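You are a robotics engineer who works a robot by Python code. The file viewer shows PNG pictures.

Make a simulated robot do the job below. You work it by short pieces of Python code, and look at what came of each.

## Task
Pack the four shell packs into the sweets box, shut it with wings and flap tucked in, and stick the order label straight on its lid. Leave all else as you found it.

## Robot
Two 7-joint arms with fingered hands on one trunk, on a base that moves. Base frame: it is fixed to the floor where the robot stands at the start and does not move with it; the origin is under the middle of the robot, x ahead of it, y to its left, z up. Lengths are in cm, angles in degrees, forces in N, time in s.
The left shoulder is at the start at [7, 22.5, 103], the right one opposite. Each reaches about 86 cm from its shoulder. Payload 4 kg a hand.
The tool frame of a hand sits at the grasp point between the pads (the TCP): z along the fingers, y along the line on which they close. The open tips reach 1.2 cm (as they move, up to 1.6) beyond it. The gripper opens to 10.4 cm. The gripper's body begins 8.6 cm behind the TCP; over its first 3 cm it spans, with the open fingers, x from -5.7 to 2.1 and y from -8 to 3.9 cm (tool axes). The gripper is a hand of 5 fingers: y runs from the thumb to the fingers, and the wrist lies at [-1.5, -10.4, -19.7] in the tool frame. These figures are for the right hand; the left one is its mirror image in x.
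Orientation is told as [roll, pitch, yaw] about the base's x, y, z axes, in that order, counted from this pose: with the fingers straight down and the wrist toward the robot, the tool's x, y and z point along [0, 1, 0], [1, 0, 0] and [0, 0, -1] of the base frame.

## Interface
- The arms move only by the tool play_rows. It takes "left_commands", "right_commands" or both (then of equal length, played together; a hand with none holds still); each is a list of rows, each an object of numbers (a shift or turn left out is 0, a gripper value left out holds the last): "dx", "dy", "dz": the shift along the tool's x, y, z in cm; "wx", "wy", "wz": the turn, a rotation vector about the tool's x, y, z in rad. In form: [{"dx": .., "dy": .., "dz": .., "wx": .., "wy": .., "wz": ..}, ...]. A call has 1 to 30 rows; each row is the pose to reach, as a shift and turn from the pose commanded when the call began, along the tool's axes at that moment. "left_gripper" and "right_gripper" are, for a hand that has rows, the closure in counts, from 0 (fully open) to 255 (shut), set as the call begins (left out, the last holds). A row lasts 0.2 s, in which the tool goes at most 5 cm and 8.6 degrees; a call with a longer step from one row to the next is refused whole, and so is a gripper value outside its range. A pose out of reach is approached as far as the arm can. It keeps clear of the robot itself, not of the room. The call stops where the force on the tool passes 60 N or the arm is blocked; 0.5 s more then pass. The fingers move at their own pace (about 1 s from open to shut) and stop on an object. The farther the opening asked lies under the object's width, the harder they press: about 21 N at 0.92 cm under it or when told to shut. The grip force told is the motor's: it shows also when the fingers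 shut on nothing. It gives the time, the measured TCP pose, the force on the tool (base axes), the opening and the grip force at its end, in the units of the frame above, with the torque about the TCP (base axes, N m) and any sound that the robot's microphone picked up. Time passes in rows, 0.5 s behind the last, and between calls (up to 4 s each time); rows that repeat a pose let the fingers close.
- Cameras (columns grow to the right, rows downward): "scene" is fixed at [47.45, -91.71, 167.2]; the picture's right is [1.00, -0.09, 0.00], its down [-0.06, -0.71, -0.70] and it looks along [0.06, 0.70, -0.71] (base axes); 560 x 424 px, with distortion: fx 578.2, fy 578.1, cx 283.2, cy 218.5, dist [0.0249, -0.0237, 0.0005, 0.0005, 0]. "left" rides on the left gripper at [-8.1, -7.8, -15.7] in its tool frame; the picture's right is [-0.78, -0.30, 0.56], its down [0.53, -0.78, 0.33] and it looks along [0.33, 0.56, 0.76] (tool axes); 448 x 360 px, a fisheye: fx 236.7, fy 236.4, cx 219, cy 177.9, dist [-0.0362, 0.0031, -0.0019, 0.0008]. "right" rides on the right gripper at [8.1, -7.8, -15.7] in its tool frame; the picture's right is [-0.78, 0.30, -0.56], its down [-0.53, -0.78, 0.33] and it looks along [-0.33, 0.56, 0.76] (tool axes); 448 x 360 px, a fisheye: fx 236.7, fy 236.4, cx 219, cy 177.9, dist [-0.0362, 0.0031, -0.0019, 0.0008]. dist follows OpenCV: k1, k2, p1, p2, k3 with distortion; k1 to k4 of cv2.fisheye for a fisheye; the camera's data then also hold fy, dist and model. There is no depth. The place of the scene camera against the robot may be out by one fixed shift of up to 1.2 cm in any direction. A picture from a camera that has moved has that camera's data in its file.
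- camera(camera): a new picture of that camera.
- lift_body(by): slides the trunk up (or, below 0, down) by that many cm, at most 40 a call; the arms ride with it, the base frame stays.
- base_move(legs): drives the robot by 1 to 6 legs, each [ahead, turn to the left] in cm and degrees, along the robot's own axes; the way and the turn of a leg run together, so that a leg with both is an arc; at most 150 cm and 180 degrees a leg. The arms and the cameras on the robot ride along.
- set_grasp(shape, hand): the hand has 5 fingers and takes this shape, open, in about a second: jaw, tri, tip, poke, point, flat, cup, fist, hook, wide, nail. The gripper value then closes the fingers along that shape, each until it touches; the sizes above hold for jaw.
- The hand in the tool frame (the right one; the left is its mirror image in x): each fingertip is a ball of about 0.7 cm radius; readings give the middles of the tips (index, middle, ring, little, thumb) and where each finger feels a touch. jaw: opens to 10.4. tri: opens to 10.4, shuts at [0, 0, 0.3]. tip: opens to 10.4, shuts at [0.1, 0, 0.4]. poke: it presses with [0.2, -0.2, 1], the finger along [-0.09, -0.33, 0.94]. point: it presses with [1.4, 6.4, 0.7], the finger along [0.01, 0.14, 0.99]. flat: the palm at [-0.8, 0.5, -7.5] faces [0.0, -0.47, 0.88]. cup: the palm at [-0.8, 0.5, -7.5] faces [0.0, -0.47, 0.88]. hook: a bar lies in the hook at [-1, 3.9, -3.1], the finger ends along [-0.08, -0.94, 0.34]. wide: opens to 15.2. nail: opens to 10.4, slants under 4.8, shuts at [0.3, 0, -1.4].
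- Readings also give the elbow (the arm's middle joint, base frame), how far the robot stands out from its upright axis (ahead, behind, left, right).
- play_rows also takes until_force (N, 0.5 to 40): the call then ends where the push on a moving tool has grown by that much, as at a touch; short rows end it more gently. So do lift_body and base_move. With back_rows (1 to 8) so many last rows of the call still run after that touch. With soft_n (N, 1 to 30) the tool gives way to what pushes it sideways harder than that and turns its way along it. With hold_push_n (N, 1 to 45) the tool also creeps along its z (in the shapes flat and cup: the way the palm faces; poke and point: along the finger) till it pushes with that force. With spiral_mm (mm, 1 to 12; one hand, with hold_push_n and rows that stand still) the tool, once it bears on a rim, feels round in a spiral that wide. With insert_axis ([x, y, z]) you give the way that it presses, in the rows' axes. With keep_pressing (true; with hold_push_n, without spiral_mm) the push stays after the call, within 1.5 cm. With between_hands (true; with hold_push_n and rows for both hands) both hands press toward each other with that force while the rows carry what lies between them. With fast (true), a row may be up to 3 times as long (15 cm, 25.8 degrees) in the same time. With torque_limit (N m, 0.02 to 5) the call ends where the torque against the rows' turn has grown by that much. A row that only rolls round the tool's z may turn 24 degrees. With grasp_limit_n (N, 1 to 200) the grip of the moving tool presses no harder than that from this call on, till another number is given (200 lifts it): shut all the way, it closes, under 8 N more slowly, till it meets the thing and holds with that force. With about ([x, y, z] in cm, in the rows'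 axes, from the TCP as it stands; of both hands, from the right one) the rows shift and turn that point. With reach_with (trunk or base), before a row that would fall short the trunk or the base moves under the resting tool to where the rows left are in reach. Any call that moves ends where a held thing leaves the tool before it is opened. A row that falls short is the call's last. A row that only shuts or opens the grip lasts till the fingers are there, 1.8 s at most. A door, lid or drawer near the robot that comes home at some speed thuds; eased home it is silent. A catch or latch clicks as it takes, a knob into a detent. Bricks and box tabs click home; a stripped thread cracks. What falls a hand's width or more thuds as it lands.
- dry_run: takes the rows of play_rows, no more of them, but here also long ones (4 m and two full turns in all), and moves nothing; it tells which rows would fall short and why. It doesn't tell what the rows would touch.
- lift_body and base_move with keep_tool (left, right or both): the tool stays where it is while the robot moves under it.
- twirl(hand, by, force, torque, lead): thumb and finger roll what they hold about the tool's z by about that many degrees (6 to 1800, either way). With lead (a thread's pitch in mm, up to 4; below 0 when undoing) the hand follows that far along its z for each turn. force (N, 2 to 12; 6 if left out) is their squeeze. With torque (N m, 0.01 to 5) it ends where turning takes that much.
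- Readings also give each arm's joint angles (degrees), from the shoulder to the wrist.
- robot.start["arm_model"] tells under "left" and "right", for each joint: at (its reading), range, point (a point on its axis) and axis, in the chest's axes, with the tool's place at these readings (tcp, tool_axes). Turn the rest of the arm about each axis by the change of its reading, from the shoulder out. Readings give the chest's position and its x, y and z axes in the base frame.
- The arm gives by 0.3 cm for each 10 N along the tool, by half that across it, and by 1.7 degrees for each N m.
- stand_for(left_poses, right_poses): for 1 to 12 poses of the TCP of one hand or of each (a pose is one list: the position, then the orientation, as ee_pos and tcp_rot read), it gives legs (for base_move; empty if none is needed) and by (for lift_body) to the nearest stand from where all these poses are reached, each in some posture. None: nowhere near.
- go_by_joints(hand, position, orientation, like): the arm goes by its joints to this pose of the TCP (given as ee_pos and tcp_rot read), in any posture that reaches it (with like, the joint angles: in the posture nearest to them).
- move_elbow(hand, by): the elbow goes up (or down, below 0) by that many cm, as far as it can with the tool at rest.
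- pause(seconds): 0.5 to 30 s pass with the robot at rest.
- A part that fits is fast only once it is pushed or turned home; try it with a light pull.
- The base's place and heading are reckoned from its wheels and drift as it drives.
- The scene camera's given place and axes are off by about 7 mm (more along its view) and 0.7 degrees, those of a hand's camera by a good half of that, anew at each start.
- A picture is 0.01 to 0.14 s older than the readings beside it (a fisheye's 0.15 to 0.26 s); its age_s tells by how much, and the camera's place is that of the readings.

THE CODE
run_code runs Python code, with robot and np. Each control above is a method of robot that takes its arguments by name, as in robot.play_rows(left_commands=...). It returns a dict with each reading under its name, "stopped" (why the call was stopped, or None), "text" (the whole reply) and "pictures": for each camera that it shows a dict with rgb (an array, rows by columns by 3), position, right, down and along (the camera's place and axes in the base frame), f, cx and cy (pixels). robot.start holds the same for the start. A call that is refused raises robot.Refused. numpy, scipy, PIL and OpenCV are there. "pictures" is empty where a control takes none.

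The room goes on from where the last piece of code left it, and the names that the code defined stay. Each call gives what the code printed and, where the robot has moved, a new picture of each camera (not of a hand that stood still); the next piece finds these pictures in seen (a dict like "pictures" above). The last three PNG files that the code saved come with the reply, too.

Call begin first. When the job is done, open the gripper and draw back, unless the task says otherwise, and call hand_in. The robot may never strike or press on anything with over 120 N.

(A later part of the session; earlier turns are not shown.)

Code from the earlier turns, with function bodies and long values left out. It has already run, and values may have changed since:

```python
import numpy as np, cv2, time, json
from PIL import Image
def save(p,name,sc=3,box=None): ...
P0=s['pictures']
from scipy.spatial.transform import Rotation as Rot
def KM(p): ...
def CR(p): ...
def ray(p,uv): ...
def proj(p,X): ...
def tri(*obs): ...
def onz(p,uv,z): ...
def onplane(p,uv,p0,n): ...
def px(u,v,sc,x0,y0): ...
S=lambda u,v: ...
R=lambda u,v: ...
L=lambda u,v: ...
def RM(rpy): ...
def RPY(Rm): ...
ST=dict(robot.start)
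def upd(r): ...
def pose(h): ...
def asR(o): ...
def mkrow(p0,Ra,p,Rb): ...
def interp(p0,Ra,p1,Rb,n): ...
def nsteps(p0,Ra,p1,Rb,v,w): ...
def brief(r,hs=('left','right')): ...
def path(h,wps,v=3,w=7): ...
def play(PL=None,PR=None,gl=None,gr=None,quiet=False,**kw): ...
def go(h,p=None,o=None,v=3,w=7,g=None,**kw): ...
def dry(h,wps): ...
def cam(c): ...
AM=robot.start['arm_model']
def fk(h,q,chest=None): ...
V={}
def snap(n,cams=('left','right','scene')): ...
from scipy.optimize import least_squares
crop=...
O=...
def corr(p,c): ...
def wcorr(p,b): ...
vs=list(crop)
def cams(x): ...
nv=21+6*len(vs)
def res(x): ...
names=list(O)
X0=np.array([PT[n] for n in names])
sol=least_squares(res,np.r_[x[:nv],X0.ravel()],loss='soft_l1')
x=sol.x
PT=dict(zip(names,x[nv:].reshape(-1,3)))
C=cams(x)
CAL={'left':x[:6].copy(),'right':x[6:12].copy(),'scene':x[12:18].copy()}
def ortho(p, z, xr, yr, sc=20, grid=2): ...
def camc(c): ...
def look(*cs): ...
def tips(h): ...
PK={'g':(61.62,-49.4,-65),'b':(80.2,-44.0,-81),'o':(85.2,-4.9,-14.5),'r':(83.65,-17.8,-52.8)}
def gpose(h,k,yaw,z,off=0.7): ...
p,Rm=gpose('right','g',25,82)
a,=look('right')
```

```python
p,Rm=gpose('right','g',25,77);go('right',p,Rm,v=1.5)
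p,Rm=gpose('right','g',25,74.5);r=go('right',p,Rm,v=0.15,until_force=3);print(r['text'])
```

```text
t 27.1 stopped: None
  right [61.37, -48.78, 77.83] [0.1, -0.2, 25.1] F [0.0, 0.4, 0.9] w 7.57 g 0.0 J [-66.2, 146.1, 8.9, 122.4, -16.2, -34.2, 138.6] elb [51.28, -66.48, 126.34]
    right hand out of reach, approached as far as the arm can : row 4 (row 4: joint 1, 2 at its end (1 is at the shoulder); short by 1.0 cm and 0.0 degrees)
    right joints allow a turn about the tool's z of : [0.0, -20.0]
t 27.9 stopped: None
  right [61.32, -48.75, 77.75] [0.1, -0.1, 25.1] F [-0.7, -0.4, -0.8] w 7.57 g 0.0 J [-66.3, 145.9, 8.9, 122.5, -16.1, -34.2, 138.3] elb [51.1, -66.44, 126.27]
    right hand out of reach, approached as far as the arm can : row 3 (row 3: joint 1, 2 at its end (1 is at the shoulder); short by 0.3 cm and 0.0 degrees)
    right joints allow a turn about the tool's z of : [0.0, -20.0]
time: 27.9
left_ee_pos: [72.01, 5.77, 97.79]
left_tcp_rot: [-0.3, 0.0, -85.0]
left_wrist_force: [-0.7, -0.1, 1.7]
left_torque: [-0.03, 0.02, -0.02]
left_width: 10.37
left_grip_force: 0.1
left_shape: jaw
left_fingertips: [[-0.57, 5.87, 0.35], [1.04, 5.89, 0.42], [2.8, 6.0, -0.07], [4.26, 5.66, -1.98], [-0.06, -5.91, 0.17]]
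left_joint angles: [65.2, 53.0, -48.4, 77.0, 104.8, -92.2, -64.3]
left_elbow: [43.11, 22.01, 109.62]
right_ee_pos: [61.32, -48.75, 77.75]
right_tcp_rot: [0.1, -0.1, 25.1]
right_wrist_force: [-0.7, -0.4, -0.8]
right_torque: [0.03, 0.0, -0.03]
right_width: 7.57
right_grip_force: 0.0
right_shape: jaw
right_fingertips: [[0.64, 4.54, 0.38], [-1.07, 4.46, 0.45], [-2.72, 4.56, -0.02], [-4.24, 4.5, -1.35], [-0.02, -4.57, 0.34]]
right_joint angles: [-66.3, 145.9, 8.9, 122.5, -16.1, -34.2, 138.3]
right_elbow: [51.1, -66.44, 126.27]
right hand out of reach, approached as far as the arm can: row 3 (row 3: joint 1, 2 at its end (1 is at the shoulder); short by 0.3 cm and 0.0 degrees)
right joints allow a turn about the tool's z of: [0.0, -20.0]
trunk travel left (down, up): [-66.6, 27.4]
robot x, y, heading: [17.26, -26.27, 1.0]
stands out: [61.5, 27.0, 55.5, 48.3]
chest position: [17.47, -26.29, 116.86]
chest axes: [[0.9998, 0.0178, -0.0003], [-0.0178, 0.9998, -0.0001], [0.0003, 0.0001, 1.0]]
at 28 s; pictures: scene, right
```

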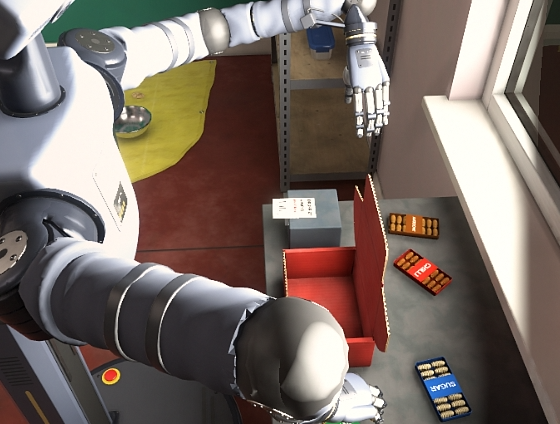

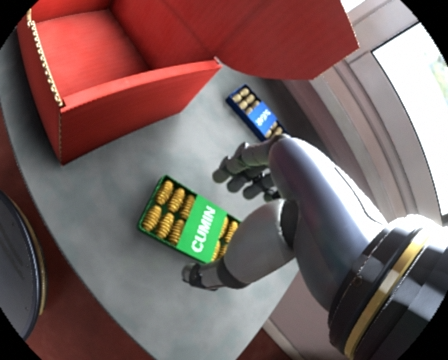

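```python
go('right',[58,-52,97],[0,0,25])
def ik(h,p,Rm,q0,chest=None,wq=0.002,qref=None):
    rg=np.array(AM[h]['range']);mid=rg.mean(1);half=(rg[:,1]-rg[:,0])/2
    def f(q):
        pp,RR,_=fk(h,q,chest)
        reg=((q-mid)/half)**3*0.03 if qref is None else (q-qref)*wq
        return np.r_[pp-p,Rot.from_matrix(RR.T@Rm).as_rotvec()*30,reg]
    s=least_squares(f,np.clip(q0,rg[:,0]+.1,rg[:,1]-.1),bounds=(rg[:,0],rg[:,1]),max_nfev=60)
    return s.x,np.linalg.norm(s.fun[:6]),np.min(np.minimum(s.x-rg[:,0],rg[:,1]-s.x))
def iks(h,p,o,chest=None,n=10,show=True):
    rng=np.random.default_rng(0);rg=np.array(AM[h]['range']);out=[]
    seeds=[[60,50,-40,90,80,-70,0],[30,70,-20,100,80,-50,0],[60,50,-40,80,120,-90,-90]]+[rng.uniform(rg[:,0],rg[:,1]) for i in range(n)]
    for q0 in seeds:
        q,e,m=ik(h,np.array(p,float),asR(o),np.array(q0,float),chest)
        if e<0.1 and not any(np.abs(q-a[0]).max()<15 for a in out): out.append((q,m,fk(h,q,chest)[2][3]))
    out.sort(key=lambda a:-a[1])
    if show:
        for q,m,e in out: print('  ',q.round(),'margin %.0f'%m,'elbow',e.round())
    return out
def chest_at(x,z,y=-26.1): return (np.array([x,y,z],float),np.array(ST['chest axes']).T)
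t=time.time()
for ch in (None,chest_at(17.4,108),chest_at(28,112)):
    print('chest',None if ch is None else ch[0])
    for p,o in [([61.3,-48.8,75],[0,0,25]),([62,-24,76],[0,0,88]),([80,-44,75],[0,0,189])]:
        print(p,o);iks('right',p,o,ch,n=5)
print(time.time()-t)
```

```text
t 29.9 stopped: None
  right [58.15, -51.84, 97.07] [-0.2, 0.1, 25.0] F [-0.6, -0.5, -0.7] w 7.57 g 0.1 J [-15.8, 144.4, -9.3, 139.6, 13.9, -9.7, 113.4] elb [34.59, -68.39, 142.12]
    right joints allow a turn about the tool's z of : [20.0, -300.0]
chest None
[61.3, -48.8, 75] [0, 0, 25]
   [ 22.  63. -56. 119.  31. -46.  38.] margin 25 elbow [ 33. -77. 102.]
   [ 54.  67. -93. 119.  25. -40.  56.] margin 25 elbow [ 37. -78. 108.]
   [  -7.   13.    4.  119. -153.   77.  160.] margin 11 elbow [ 23. -56.  85.]
[62, -24, 76] [0, 0, 88]
   [ 43.  25. -66.  95.  67. -61. -32.] margin 48 elbow [ 47. -61.  95.]
   [  40.   24.  -62.   95. -115.   64.  147.] margin 25 elbow [ 46. -60.  94.]
   [  98.   11. -142.   95.  -18.    6.  106.] margin 5 elbow [ 57. -53. 120.]
[80, -44, 75] [0, 0, 189]
chest [ 17.4 -26.1 108. ]
[61.3, -48.8, 75] [0, 0, 25]
   [ 33.  70. -55. 129.  43. -54.  38.] margin 15 elbow [ 33. -79.  98.]
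   [  88.   72. -116.  129.   38.  -42.   56.] margin 15 elbow [ 37. -79. 107.]
   [-58. 127.  19. 129.  17. -30.  95.] margin 8 elbow [ 44. -74. 117.]
   [   1.   14.    6.  129. -151.   95.  166.] margin 6 elbow [ 28. -57.  76.]
[62, -24, 76] [0, 0, 88]
   [ 53.  28. -65. 104.  73. -67. -23.] margin 40 elbow [ 49. -62.  90.]
   [  50.   27.  -62.  104. -108.   69.  156.] margin 16 elbow [ 49. -61.  89.]
   [ 112.   13. -142.  104.  -19.   10.  114.] margin 5 elbow [ 56. -54. 118.]
[80, -44, 75] [0, 0, 189]
chest [ 28.  -26.1 112. ]
[61.3, -48.8, 75] [0, 0, 25]
   [  7.  79. -50. 141.  18. -48.  54.] margin 3 elbow [ 38. -80. 104.]
   [ 44.  81. -89. 141.  13. -47.  63.] margin 3 elbow [ 41. -81. 107.]
   [ -24.   11.   11.  141. -150.   84.  161.] margin 3 elbow [ 24. -55.  82.]
[62, -24, 76] [0, 0, 88]
   [ 41.  32. -70. 121.  57. -65. -11.] margin 23 elbow [ 55. -64.  91.]
   [  23.   23.  -49.  121. -129.   81.  157.] margin 15 elbow [ 49. -60.  84.]
   [  99.   20. -134.  121.   43.  -18.   43.] margin 13 elbow [ 67. -58. 116.]
[80, -44, 75] [0, 0, 189]
   [  88.   17. -125.   58.  -54.   93.   25.] margin 22 elbow [ 68. -56. 110.]
   [  78.   21. -103.   58.  108. -102. -151.] margin 13 elbow [ 66. -58. 105.]
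4.766878604888916
at 30 s; pictures: scene, right
```

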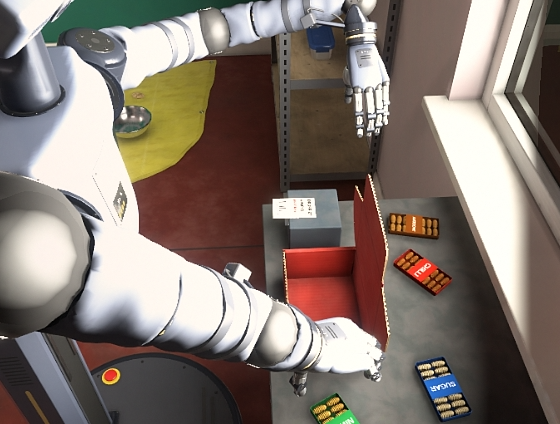

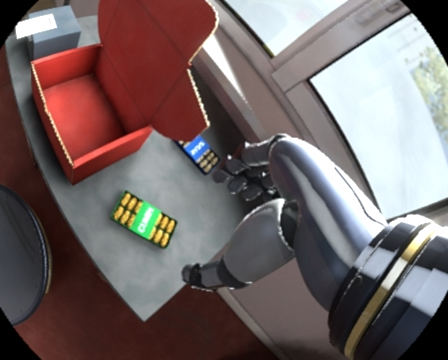

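```python
r=upd(robot.move_elbow(hand='right',by=-35));brief(r,['right'])
```

```text
t 32.8 stopped: None
  right [58.16, -51.82, 97.05] [-0.2, 0.2, 25.0] F [-0.3, -0.1, 0.5] w 7.57 g 0.1 J [-43.9, 95.0, 42.5, 139.5, 70.3, -54.8, 36.0] elb [29.25, -81.6, 118.65]
    right hand out of reach, approached as far as the arm can : row 1
at 33 s; pictures: scene
```

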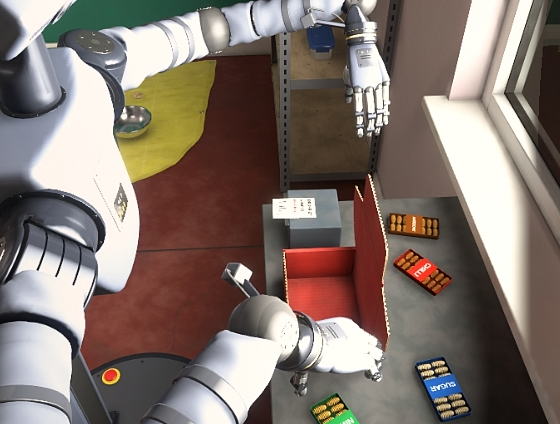

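```python
tp=[60,-54,94];to=[0,0,30]
o=iks('right',tp,to,n=3)
q,e,m=ik('right',np.array(tp,float),RM(to),np.array([45,65,-45,130,70,-65,25.]),qref=np.array([45,65,-45,130,70,-65,25.]));print(q,e,m,fk('right',q)[2][3])
q0=np.array(ST['right_joint angles'])
for t in np.linspace(0,1,7):
    pp,RR,J=fk('right',q0+(q-q0)*t);print(pp,RPY(RR),J[3])
```

```text
[ 33.  86. -38. 132.  72. -53.  20.] margin 12 elbow [ 29. -81. 115.]
   [-23. 141. -11. 132. -22.  -6. 140.] margin 6 elbow [ 37. -70. 139.]
   [ 134.  -14.  142.  132.  -71.  -62. -143.] margin 5 elbow [ 49. -42. 138.]
[ 41.14  86.39 -46.56 132.46  72.27 -52.6   20.39] 0.0005709513682835004 11.54031538335505 [ 28.79 -81.45 115.07]
[ 58.09 -51.81  97.13] [-0.19  0.05 25.14] [ 29.41 -81.35 118.84]
[ 58.36 -53.26  96.74] [-0.67  0.25 24.42] [ 28.44 -81.49 118.53]
[ 58.6  -54.24  96.27] [-0.63  0.27 24.2 ] [ 27.75 -81.59 117.91]
[ 58.86 -54.74  95.71] [-0.31  0.17 24.64] [ 27.44 -81.63 117.1 ]
[ 59.18 -54.79  95.12] [ 0.07  0.03 25.78] [ 27.52 -81.62 116.26]
[ 59.56 -54.49  94.54] [ 0.24 -0.06 27.61] [ 27.99 -81.56 115.54]
[ 60. -54.  94.] [-0.  0. 30.] [ 28.79 -81.45 115.07]
at 33 s; pictures: none, as the robot has not moved
```

```python
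r=upd(robot.go_by_joints(hand='right',position=tp,orientation=to,like=[float(a) for a in q]));brief(r,['right'])
p,Rm=gpose('right','g',25,82);go('right',p,Rm)
p,Rm=gpose('right','g',25,77);go('right',p,Rm,v=1.5)
```

```text
t 36.4 stopped: None
  right [59.9, -53.92, 94.24] [0.1, -0.1, 29.9] F [0.8, 0.5, 1.1] w 7.57 g 0.0 J [-67.4, 92.7, 63.2, 132.9, 75.0, -51.0, 21.5] elb [29.25, -81.68, 115.86]
t 37.8 stopped: None
  right [61.54, -48.77, 81.75] [-0.3, 0.0, 25.3] F [0.4, 0.1, -0.1] w 7.57 g 0.1 J [-66.4, 120.6, 29.8, 128.1, 24.4, -33.6, 81.0] elb [42.4, -76.18, 120.97]
    right joints allow a turn about the tool's z of : [50.0, -100.0]
t 39.0 stopped: None
  right [61.35, -48.94, 76.92] [0.4, 0.1, 24.9] F [-0.1, 0.1, 0.2] w 7.57 g 0.1 J [-66.9, 139.8, 12.8, 122.9, -10.1, -32.4, 127.7] elb [49.57, -69.32, 124.0]
    right joints allow a turn about the tool's z of : [10.0, -20.0]
at 39 s; pictures: scene, right
```

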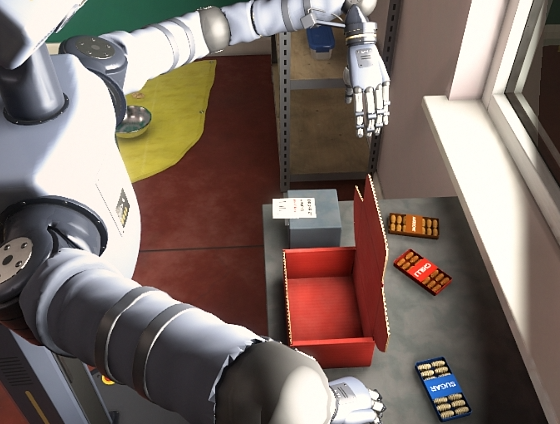

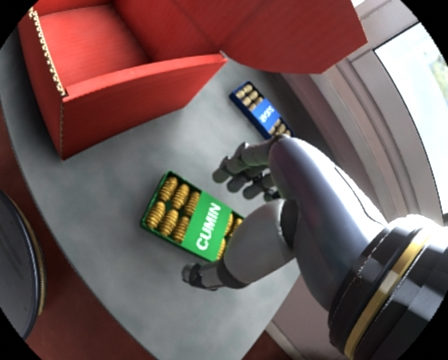

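```python
go('right',[60,-54,95],[0,0,30])
tp=[58,-48,96];to=[0,0,65]
qr=np.array([55,45,-45,110,85,-75,-10.])
q,e,m=ik('right',np.array(tp,float),RM(to),qr,qref=qr);print(q,e,m,fk('right',q)[2][3])
q0=np.array(ST['right_joint angles'])
for t in np.linspace(0,1,7):
    pp,RR,J=fk('right',q0+(q-q0)*t);print(pp,RPY(RR),J[3])
```

```text
t 40.9 stopped: None
  right [59.77, -53.83, 95.04] [-0.1, 0.0, 29.6] F [-0.2, -0.6, 0.6] w 7.57 g 0.1 J [-17.7, 141.6, -11.0, 133.8, 2.1, -3.4, 117.8] elb [35.04, -69.6, 139.65]
    right joints allow a turn about the tool's z of : [130.0, -360.0]
[ 45.26  74.14 -39.93 128.55  95.09 -66.16 -16.24] 0.0007810846720649024 15.447443788416308 [ 33.84 -80.03 109.52]
[ 59.74 -53.8   95.  ] [-0.1  -0.01 29.64] [ 34.96 -69.42 139.46]
[ 64.07 -58.6   98.52] [ -6.87 -11.95  21.84] [ 29.92 -74.21 136.19]
[ 65.36 -62.91  99.54] [-10.61 -15.84  15.17] [ 26.43 -77.95 131.17]
[ 64.73 -64.19  98.04] [-10.94 -12.46  13.2 ] [ 25.02 -80.47 125.12]
[ 63.24 -61.35  95.75] [-8.34 -5.39 20.1 ] [ 25.93 -81.68 118.92]
[ 61.12 -55.25  94.74] [-3.65  0.02 37.84] [ 29.01 -81.52 113.45]
[ 58. -48.  96.] [ 0.  0. 65.] [ 33.84 -80.03 109.52]
at 41 s; pictures: scene, right
```

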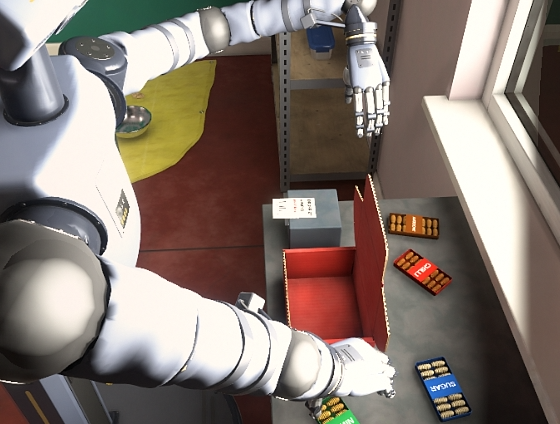

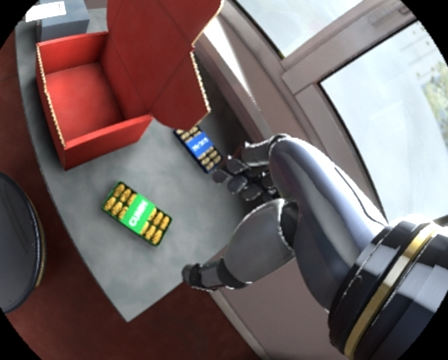

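```python
go('right',[56,-66,96],[0,0,45])
tp=[56,-62,96];to=[0,0,60]
qr=np.array([25,45,-15,120,100,-90,-10.])
q,e,m=ik('right',np.array(tp,float),RM(to),qr,qref=qr);print(q,e,m,fk('right',q)[2][3])
r=upd(robot.go_by_joints(hand='right',position=tp,orientation=to,like=[float(a) for a in q]));brief(r,['right'])
```

```text
t 42.5 stopped: None
  right [56.06, -65.89, 95.93] [-0.3, 0.0, 45.1] F [0.0, 0.3, -0.7] w 7.57 g 0.0 J [4.7, 127.8, -35.9, 119.8, -13.2, 28.4, 100.7] elb [25.56, -75.38, 134.93]
    right joints allow a turn about the tool's z of : [190.0, -360.0]
[   3.65   51.91   26.48  119.37   90.69 -102.67  -34.91] 0.0009157778836271311 12.331851254961535 [ 28.28 -75.13  96.04]
t 46.3 stopped: None
  right [55.94, -62.06, 95.94] [-0.1, 0.1, 59.7] F [-0.4, 0.1, 0.3] w 7.57 g 0.1 J [-2.2, 57.9, 26.8, 119.8, 94.2, -95.4, -35.1] elb [26.58, -77.15, 98.53]
at 46 s; pictures: scene, right
```

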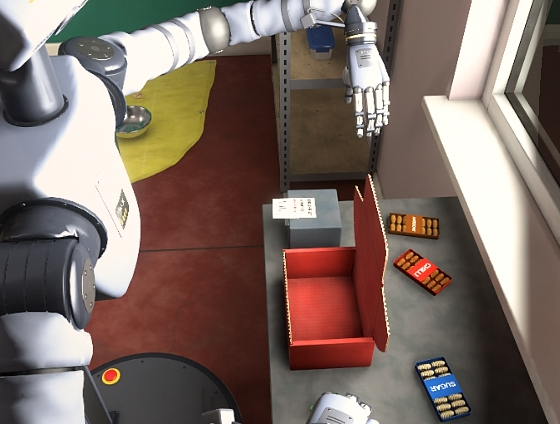

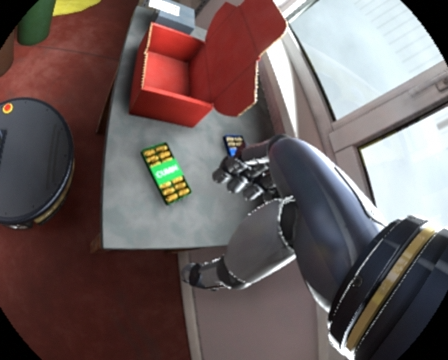

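```python
p,Rm=gpose('right','g',25,82);play(None,path('right',[([58,-58,84],[0,0,45]),(p,Rm)]))
p,Rm=gpose('right','g',25,77);go('right',p,Rm,v=1.5)
p,Rm=gpose('right','g',25,74.5);r=go('right',p,Rm,v=0.15,until_force=3);print(r['text'][:1500])
```

```text
t 48.7 stopped: None
  right [61.25, -48.78, 82.15] [0.0, -0.1, 25.1] F [0.2, -1.6, -0.3] w 7.57 g 0.1 J [0.3, 33.0, -4.9, 128.8, 36.8, -82.5, 2.8] elb [27.28, -66.64, 87.95]
    right joints allow a turn about the tool's z of : [90.0, -210.0]
t 49.8 stopped: None
  right [61.3, -48.66, 76.85] [0.1, -0.1, 25.2] F [-0.6, 0.0, 0.1] w 7.57 g 0.0 J [-4.2, 31.4, -7.1, 123.2, 33.3, -73.5, -0.7] elb [25.18, -65.42, 87.45]
    right joints allow a turn about the tool's z of : [90.0, -210.0]
t 53.3 stopped: stopped in row 15 (right hand): the force on the tool changed by as much as was asked; the commanded pose now lies on the row's line, as far along as the tool got
  right [61.42, -48.71, 75.09] [0.0, -0.2, 25.2] F [0.7, 0.5, -0.2] w 7.51 g 0.1 J [-5.4, 30.5, -7.2, 121.0, 32.5, -70.8, -2.4] elb [24.53, -65.29, 86.73]
    right_touch : [None, [-0.83, 4.51, 1.16], None, None, None]
    right joints allow a turn about the tool's z of : [90.0, -210.0]
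    stopped in row 15 (right hand) : the force on the tool changed by as much as was asked; the commanded pose now lies on the row's line, as far along as the tool got
time: 53.3
left_ee_pos: [71.98, 5.86, 97.84]
left_tcp_rot: [-0.3, 0.0, -85.0]
left_wrist_force: [-1.3, -0.2, 0.5]
left_torque: [0.01, 0.0, -0.01]
left_width: 10.37
left_grip_force: 0.1
left_shape: jaw
left_fingertips: [[-0.57, 5.87, 0.35], [1.04, 5.89, 0.42], [2.8, 6.0, -0.07], [4.26, 5.66, -1.98], [-0.06, -5.91, 0.17]]
left_joint angles: [69.5, 54.2, -53.1, 76.9, 107.7, -91.5, -64.0]
left_elbow: [43.34, 22.51, 109.35]
right_ee_pos: [61.42, -48.71, 75.09]
right_tcp_rot: [0.0, -0.2, 25.2]
right_wrist_force: [0.7, 0.5, -0.2]
right_torque: [0.02, -0.03, 0.02]
right_width: 7.51
right_grip_force: 0.1
right_shape: jaw
right_fingertips: [[0.64, 4.54, 0.38], [-1.07, 4.46, 0.45], [-2.72, 4.56, -0.02], [-4.24, 4.5, -1.35], [-0.02, -4.57, 0.34]]
right_touch: [-, [-0.83, 4.51, 1.16], -, -, -]
right_joint angles: [-5.4, 30.5, -7.2, 121.0, 32.5, -70.8, -2.4]
right_elbow: [24.53, -65.29, 86.73]
right joints allow a turn about the tool's z of: [90.0, -210.0]
trunk travel left (down, up): [-65.1, 28.9]
robot x, y, heading: [17.26, -26.27, 1.0]
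stands out: [61.5, 27.0, 55.8, 46.4]
chest position: [17.39, -26.33, 115.51]
chest axes: [[0.9998, 0.0178, 0.0], [-0.0178, 0.9998, -0.0001], [0.0, 0.0001, 1.0]]
stopped in row 15 (right hand): the force on the tool changed by as much as was asked; the commanded pose now lies on the row's line, as far along as the tool got
at 53 s; pictures: scene, right
```

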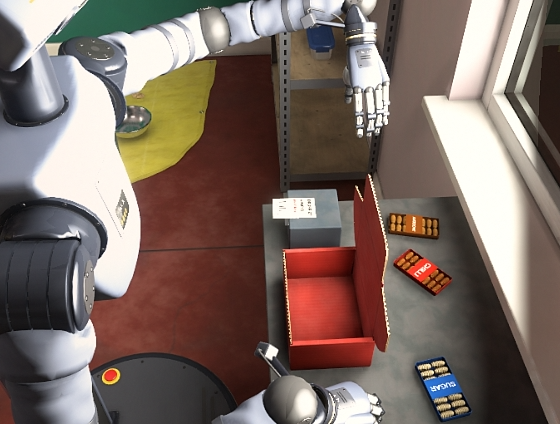

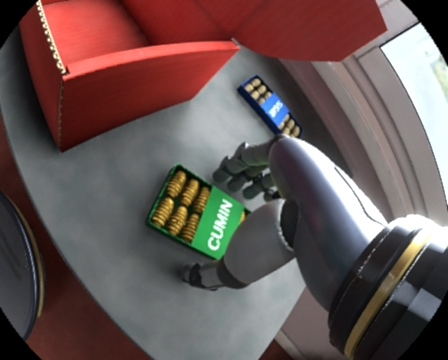

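```python
p,Rm=gpose('right','g',25,75.2)
r=play(None,[(p,Rm)]*2)
r=play(None,[(p,Rm)]*6,gr=255,grasp_limit_n=6);print(ST['right_fingertips'])
r=go('right',p+[0,0,4],Rm,v=0.8)
```

```text
t 53.7 stopped: None
  right [61.33, -48.68, 75.21] [0.3, 0.3, 24.5] F [-0.4, -0.2, -0.1] w 7.5 g 0.1 J [-5.2, 30.4, -7.1, 121.2, 32.3, -71.5, -1.7] elb [24.58, -65.01, 86.77]
    right joints allow a turn about the tool's z of : [90.0, -210.0]
t 55.4 stopped: None
  right [61.26, -49.0, 75.35] [-0.4, 0.1, 25.1] F [-0.3, -0.6, 0.1] w 5.25 g 5.4 J [-5.4, 30.6, -7.3, 121.3, 32.0, -71.2, -2.1] elb [24.65, -65.58, 86.95]
    left_mean force : [-0.03, 0.04, 0.03]
    right_mean force : [0.28, -0.09, -0.07]
    right_touch : [[0.62, 2.69, 0.48], [-1.1, 2.71, 0.41], [-2.72, 2.66, 0.01], None, [-0.01, -2.88, 0.32]]
    right joints allow a turn about the tool's z of : [90.0, -210.0]
[[0.58, 3.19, 0.41], [-1.07, 3.32, 0.32], [-2.7, 3.24, 0.02], [-4.27, 4.27, -1.2], [0.05, -3.53, 0.3]]
t 56.7 stopped: None
  right [61.21, -48.63, 79.08] [0.0, -0.1, 25.0] F [-0.4, 0.9, 0.4] w 5.18 g 6.0 J [-2.4, 31.9, -6.1, 125.8, 34.3, -77.4, 0.7] elb [26.15, -66.12, 87.32]
    right_touch : [[0.58, 2.67, 0.37], [-1.09, 2.62, 0.43], [-2.75, 2.59, 0.14], None, [0.07, -2.94, 0.37]]
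    right joints allow a turn about the tool's z of : [100.0, -210.0]
at 57 s; pictures: scene, right
```

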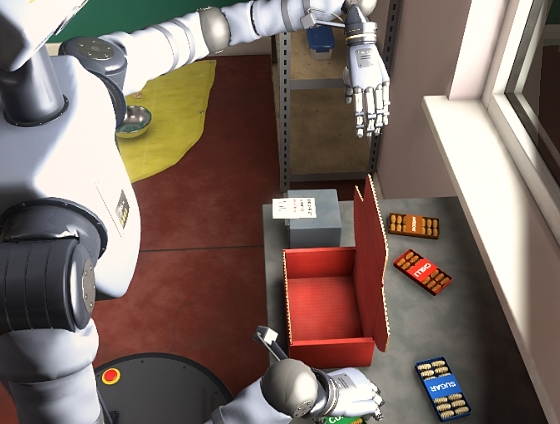

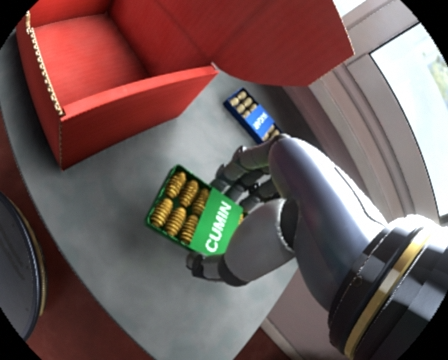

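```python
BX=np.array([61.85,-26.9]);BY=-1.9
def B(u,v,z):
    c,s_=np.cos(np.radians(BY)),np.sin(np.radians(BY));return np.array([BX[0]+c*u-s_*v,BX[1]+s_*u+c*v,z])
def toB(p):
    c,s_=np.cos(np.radians(BY)),np.sin(np.radians(BY));d=np.array(p[:2])-BX;return np.array([c*d[0]+s_*d[1],-s_*d[0]+c*d[1],p[2]])
r=play(None,path('right',[([58,-50,87],[0,0,25]),([58,-48,87],[0,0,88.1]),(B(-1.5,4,87),[0,0,88.1])],v=2.5,w=6))
a,sc=look('right','scene');save(a,'a.png',2.5);save(sc,'b.png',4,(240,150,480,424))
```

```text
t 60.8 stopped: stopped in row 19 (right hand): the held thing left the tool; the commanded pose is now the measured one
  right [58.52, -43.98, 86.98] [0.3, 0.0, 88.4] F [0.5, -0.3, 0.2] w 3.28 g 0.1 J [21.5, 39.0, -16.1, 117.8, 79.4, -95.5, -43.9] elb [36.52, -68.89, 92.13]
    right joints allow a turn about the tool's z of : [100.0, -160.0]
    heard : thud
    stopped in row 19 (right hand) : the held thing left the tool; the commanded pose is now the measured one
at 62 s; pictures: scene, right, a.png, b.png
```

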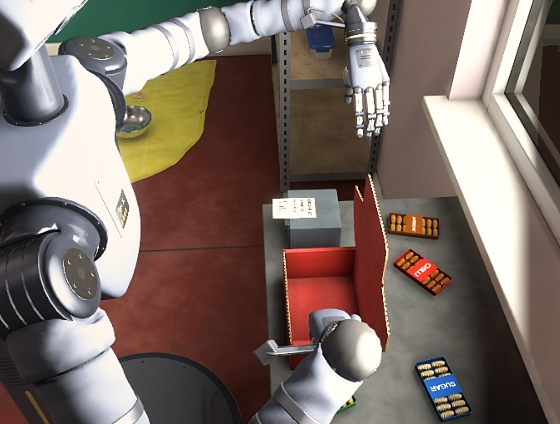

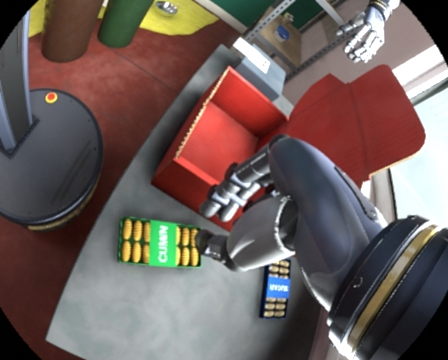

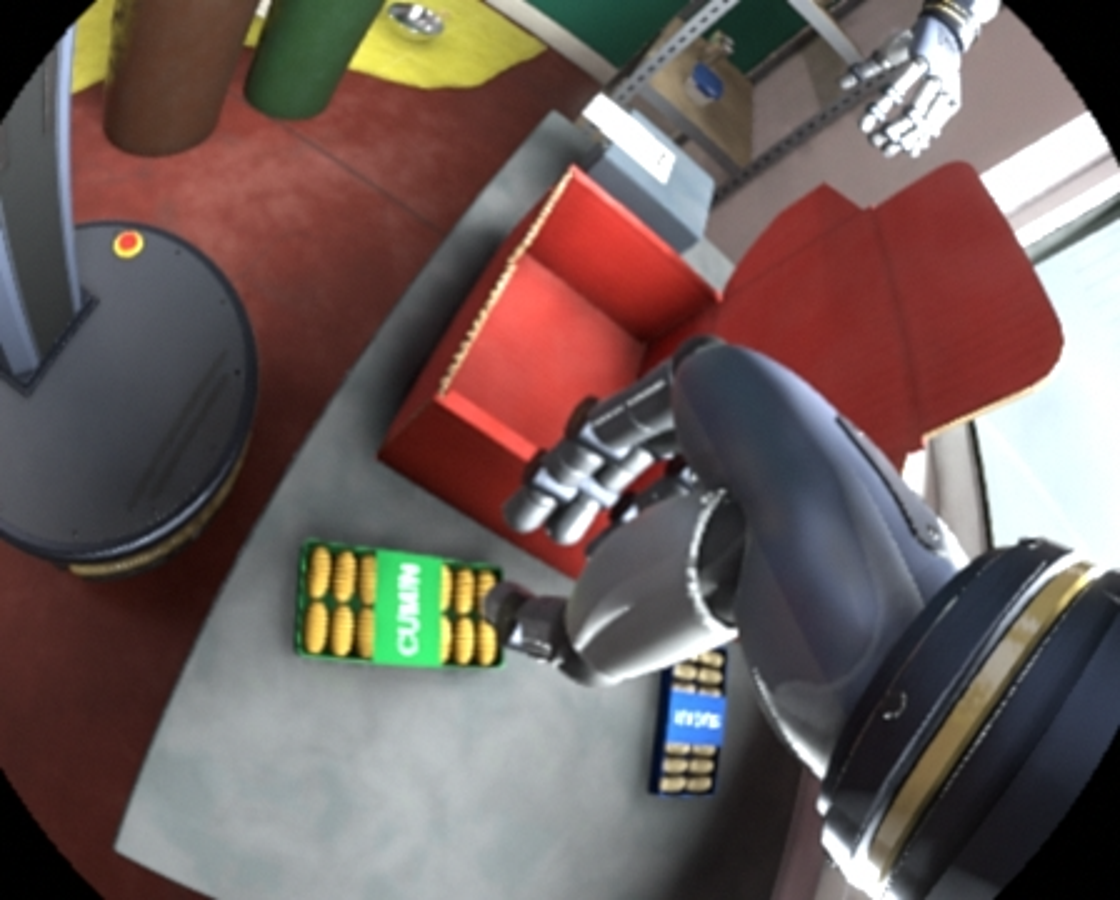

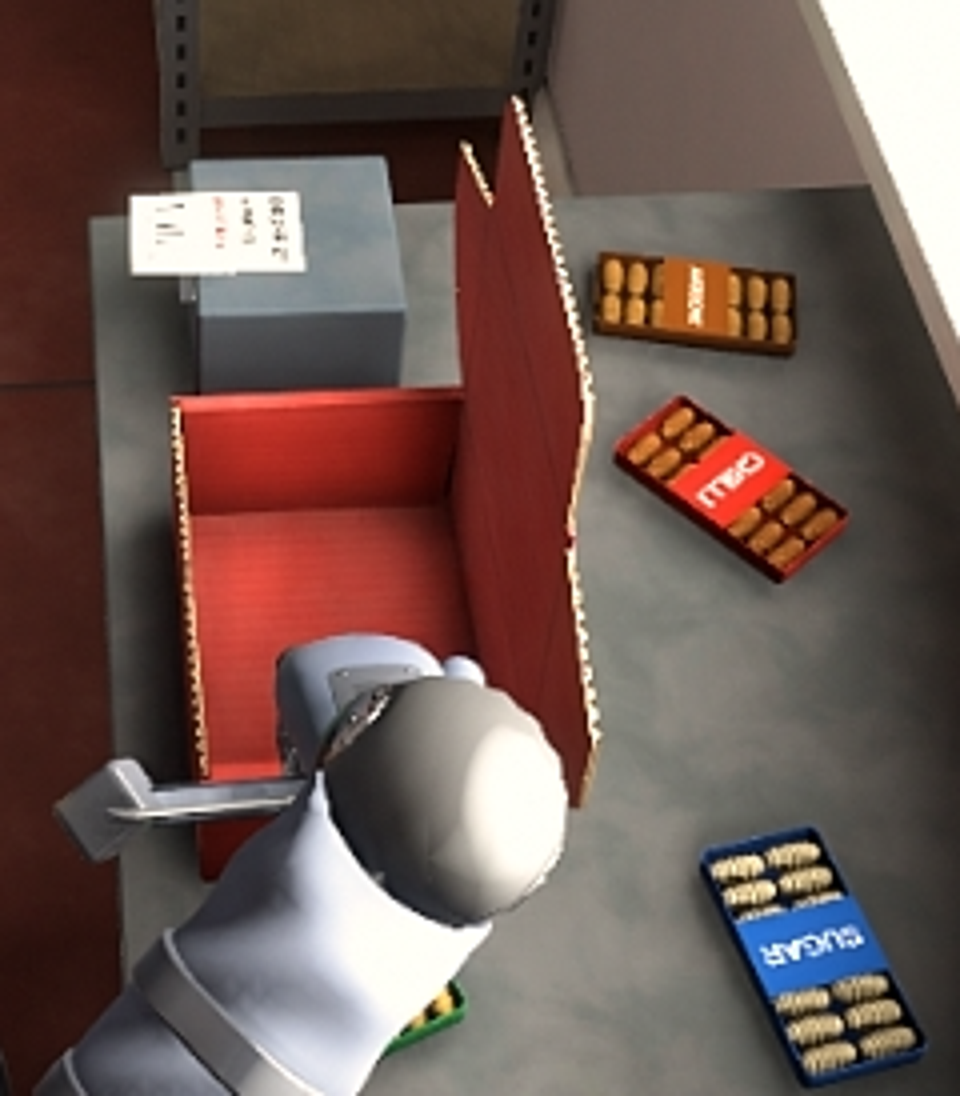

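```python
r=go('right',[58,-52,88],[0,0,60],g=0)
r=upd(robot.set_grasp(shape='tri',hand='right'));print(ST['right_fingertips'])
r=go('right',None,None,g=70);r=play(None,[pose('right')]*3);print(ST['right_fingertips'])
a,=look('right')
Image.fromarray(ortho(a,75.25,(48,70),(-58,-36),40)).save('a.png')
```

```text
t 63.2 stopped: None
  right [57.96, -52.05, 88.1] [-0.1, -0.1, 60.1] F [0.2, -0.1, 0.0] w 9.84 g 0.0 J [4.0, 46.9, 4.3, 125.4, 75.4, -87.6, -28.4] elb [28.82, -72.62, 93.4]
    right joints allow a turn about the tool's z of : [80.0, -180.0]
[[0.85, 5.8, 0.29], [-0.83, 5.83, 0.43], [-2.53, -0.68, -5.19], [-3.74, -0.92, -5.63], [0.01, -6.0, 0.06]]
t 65.3 stopped: None
  right [57.95, -52.02, 88.1] [-0.1, 0.0, 60.2] F [0.8, 0.3, -0.1] w 7.42 g 0.0 J [4.0, 46.9, 4.3, 125.5, 75.4, -87.6, -28.3] elb [28.67, -72.84, 93.32]
    left_mean force : [0.11, -0.02, -0.02]
    right_mean force : [0.0, 0.26, -0.02]
    right joints allow a turn about the tool's z of : [80.0, -180.0]
t 66.0 stopped: None
  right [57.95, -52.02, 88.1] [-0.1, 0.0, 60.2] F [0.5, 0.5, 0.0] w 7.41 g 0.1 J [4.0, 46.9, 4.3, 125.5, 75.4, -87.6, -28.3] elb [28.67, -72.84, 93.32]
    left_mean force : [-0.11, 0.24, -0.36]
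    right_mean force : [0.15, 0.1, 0.02]
    right joints allow a turn about the tool's z of : [80.0, -180.0]
[[0.92, 4.54, 0.45], [-0.9, 4.51, 0.41], [-2.5, -0.73, -5.5], [-3.7, -0.75, -6.17], [0.01, -4.58, 0.28]]
at 67 s; pictures: scene, right, a.png
```

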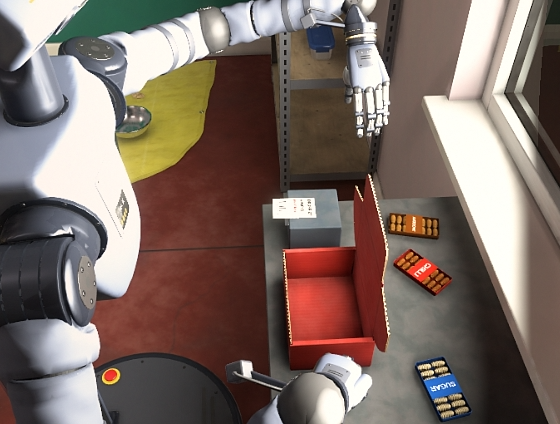

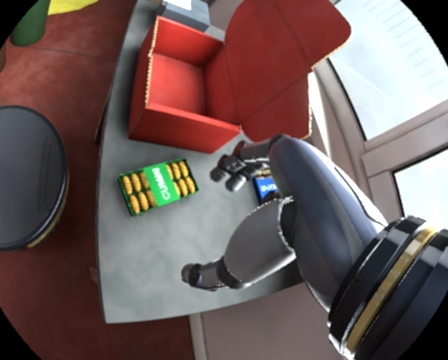

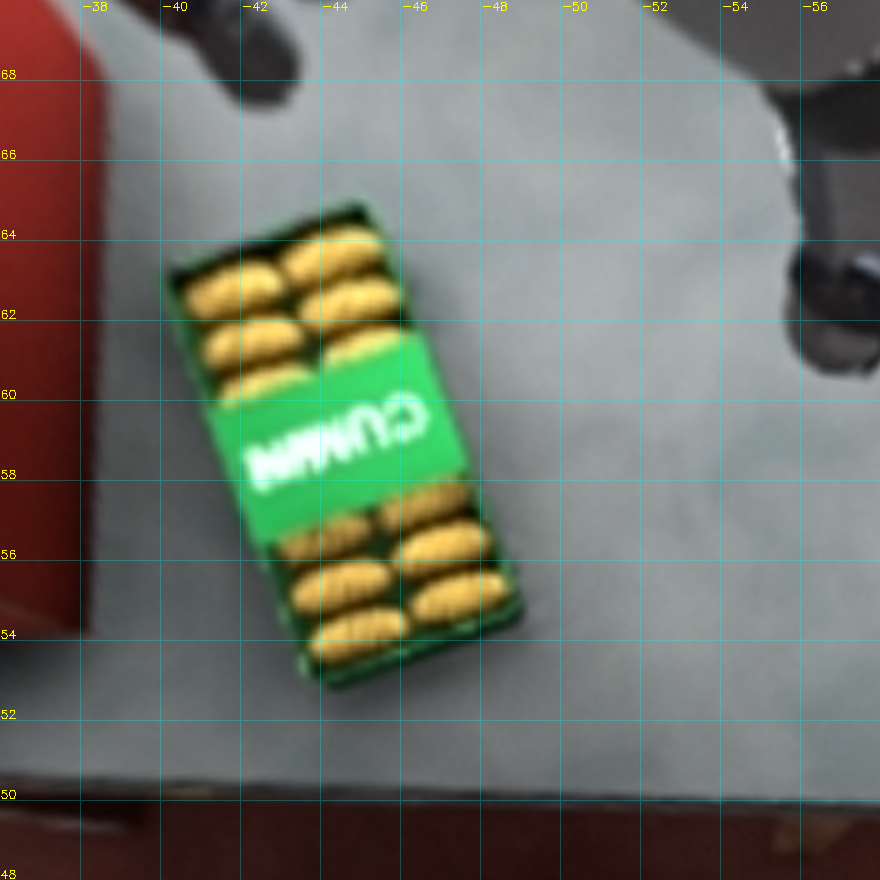

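```python
PK['g']=(59.05,-44.45,20.2)
def pick(h,k,yaw,off=0.3,lim=10,zl=75.0):
    A=lambda PP,g=None,**kw:(play(PP,None,gl=g,**kw) if h=='left' else play(None,PP,gr=g,**kw))
    p,Rm=gpose(h,k,yaw,76.6,off);r=go(h,p,Rm,v=1.2,until_force=4,quiet=True)
    if r['stopped']: brief(r,[h]);return False
    p,Rm=gpose(h,k,yaw,74.7,off);r=go(h,p,Rm,v=0.15,until_force=2.5)
    z=pose(h)[0][2]
    if z>75.35: print('stopped high');return False
    p[2]=zl
    A([(p,Rm)]*6,g=255,grasp_limit_n=lim);print(ST[h+'_fingertips'])
    go(h,p+[0,0,1.5],Rm,v=0.5)
    for i in range(2):
        r=upd(robot.pause(seconds=3));print(r.get(h+'_touch'),r[h+'_width'],r[h+'_mean force'] if h+'_mean force' in r else '')
    return True
p,Rm=gpose('right','g',110.2,84,0.3)
play(None,path('right',[([59,-47,86],[0,0,110.2]),(p,Rm)]),gr=82)
pick('right','g',110.2)
```

```text
t 68.9 stopped: None
  right [58.86, -44.26, 83.79] [0.1, 0.1, 110.1] F [0.9, 0.0, -0.5] w 6.91 g 0.1 J [28.7, 41.7, -28.2, 107.7, 87.6, -96.8, -65.8] elb [38.99, -69.86, 94.33]
    right joints allow a turn about the tool's z of : [160.0, -140.0]
t 75.4 stopped: stopped in row 14 (right hand): the force on the tool changed by as much as was asked; the commanded pose now lies on the row's line, as far along as the tool got
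  right [58.92, -44.65, 75.27] [-0.1, -0.1, 110.1] F [0.4, -0.3, 2.4] w 6.91 g 0.0 J [22.5, 39.8, -31.6, 99.5, 81.5, -89.3, -76.4] elb [36.47, -68.95, 92.22]
    right_touch : [None, [-1.1, 4.21, 1.23], None, None, None]
    right joints allow a turn about the tool's z of : [170.0, -140.0]
    stopped in row 14 (right hand) : the force on the tool changed by as much as was asked; the commanded pose now lies on the row's line, as far along as the tool got
t 77.1 stopped: None
  right [58.85, -44.57, 75.22] [-0.2, -0.2, 110.6] F [1.4, 1.3, 7.7] w 5.09 g 10.0 J [22.5, 39.7, -31.7, 99.5, 81.5, -89.3, -76.7] elb [36.63, -68.78, 92.06]
    left_mean force : [-0.2, -0.04, -0.01]
    right_mean force : [-0.23, 0.65, 6.12]
    right_touch : [[1.1, 3.15, 0.79], [-0.89, 2.81, 0.38], None, None, [0.07, -2.91, 0.39]]
    right joints allow a turn about the tool's z of : [170.0, -140.0]
[[0.85, 3.22, 0.4], [-0.93, 3.34, 0.39], [-2.51, -0.72, -5.93], [-3.61, -0.7, -6.63], [0.0, -3.25, 0.3]]
t 78.2 stopped: None
  right [58.67, -44.6, 76.22] [0.1, 0.1, 110.0] F [0.4, -1.0, -0.7] w 5.02 g 9.8 J [22.8, 40.3, -31.3, 101.2, 81.8, -90.1, -74.6] elb [36.75, -69.03, 92.36]
    right_touch : [[0.93, 2.76, 0.42], [-0.88, 2.8, 0.46], None, None, [0.0, -2.78, 0.32]]
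    right joints allow a turn about the tool's z of : [170.0, -140.0]
[[0.92, 2.68, 0.39], [-0.97, 2.84, 0.4], None, None, [-0.04, -2.72, 0.31]] 5.02 [-0.07, -0.01, -0.42]
[[0.87, 2.69, 0.44], [-0.88, 2.72, 0.35], None, None, [0.13, -2.79, 0.32]] 4.96 [-0.06, -0.11, -0.36]
at 84 s; pictures: scene, right
```

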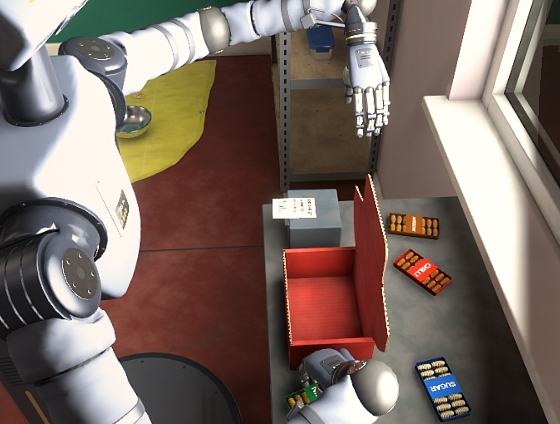

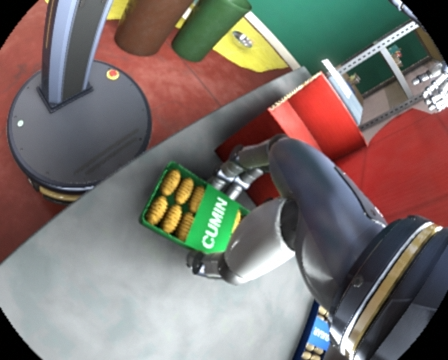

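```python
a1,=look('right')
go('right',[59,-46,76.8],[0,0,88.1],v=1,w=4)
upd(robot.pause(seconds=4))
a2,=look('right')
bx=(130,145,260,285)
im=np.hstack([np.array(Image.fromarray(a['rgb']).crop(bx).resize((650,700),Image.BICUBIC)) for a in(a1,a2)]);Image.fromarray(im).save('a.png')
```

```text
t 86.3 stopped: None
  right [59.11, -45.94, 76.8] [0.0, 0.1, 88.3] F [1.1, -0.1, -0.5] w 4.96 g 10.0 J [14.6, 44.2, -24.2, 107.9, 77.7, -79.2, -57.4] elb [32.9, -71.13, 92.79]
    right_touch : [[0.85, 2.74, 0.32], [-0.91, 2.68, 0.42], None, None, [0.12, -2.83, 0.29]]
    right joints allow a turn about the tool's z of : [160.0, -160.0]
at 91 s; pictures: scene, right, a.png
```

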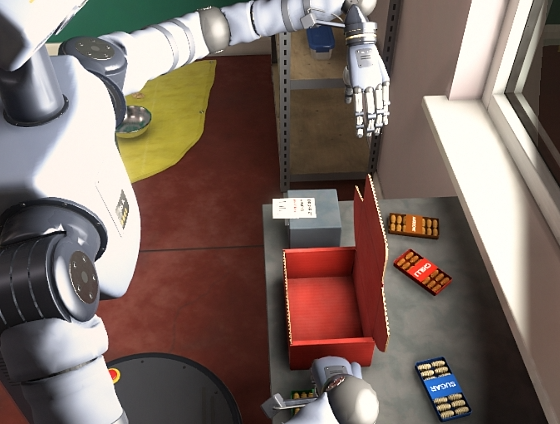

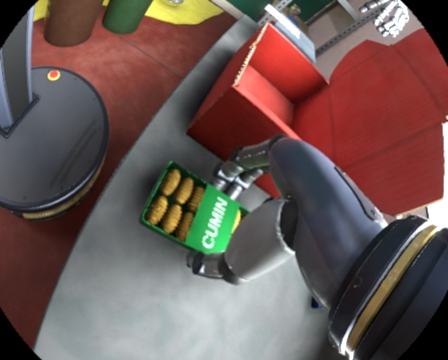

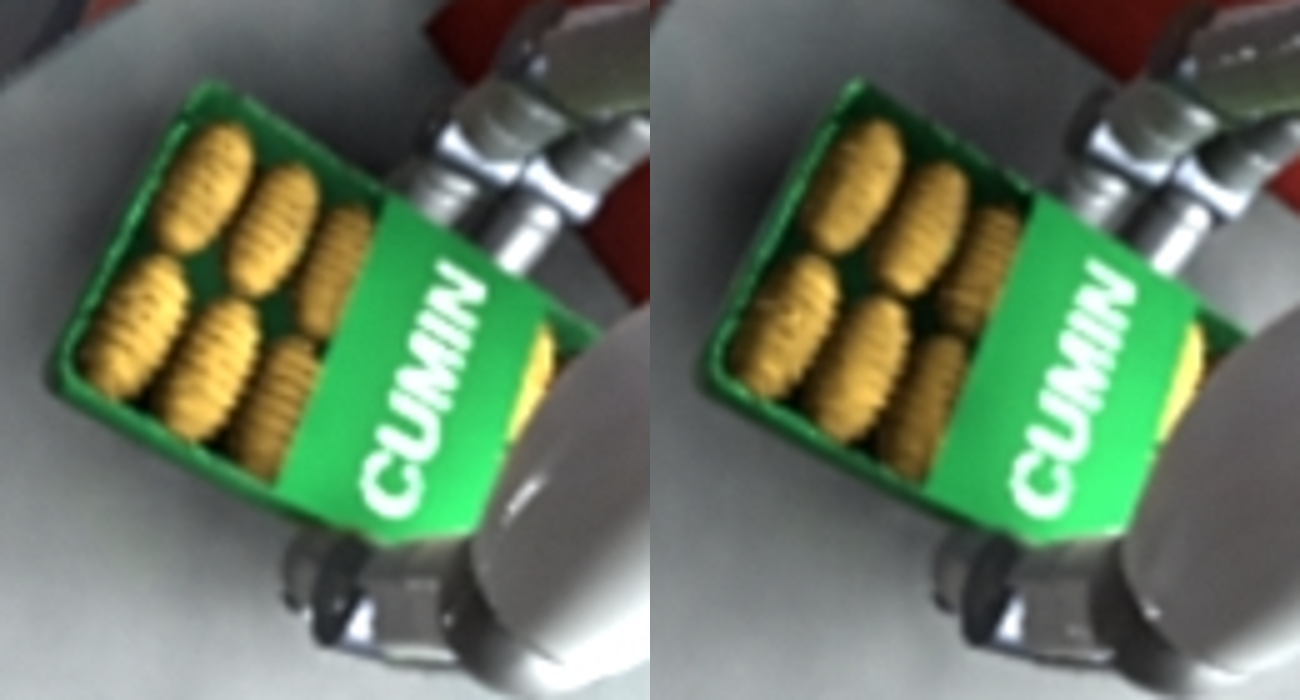

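```python
r=play(None,path('right',[([59.5,-46,85.2],[0,0,88.1]),(B(-0.5,4,85.2),[0,0,88.1]),(B(-0.3,4,78),[0,0,88.1])],v=1.5,w=6))
a,sc=look('right','scene');save(a,'a.png',2.5);save(sc,'b.png',4,(240,150,480,424))
```

```text
t 96.6 stopped: None
  right [61.77, -22.76, 77.94] [0.0, 0.1, 87.8] F [-1.1, -1.0, -0.1] w 5.01 g 10.1 J [32.8, 16.1, -47.1, 98.8, 56.9, -78.0, -34.4] elb [43.39, -56.09, 89.34]
    right_touch : [[0.87, 2.77, 0.4], [-0.93, 2.69, 0.42], None, None, [0.05, -2.84, 0.26]]
    right joints allow a turn about the tool's z of : [100.0, -160.0]
at 97 s; pictures: scene, right, a.png, b.png
```

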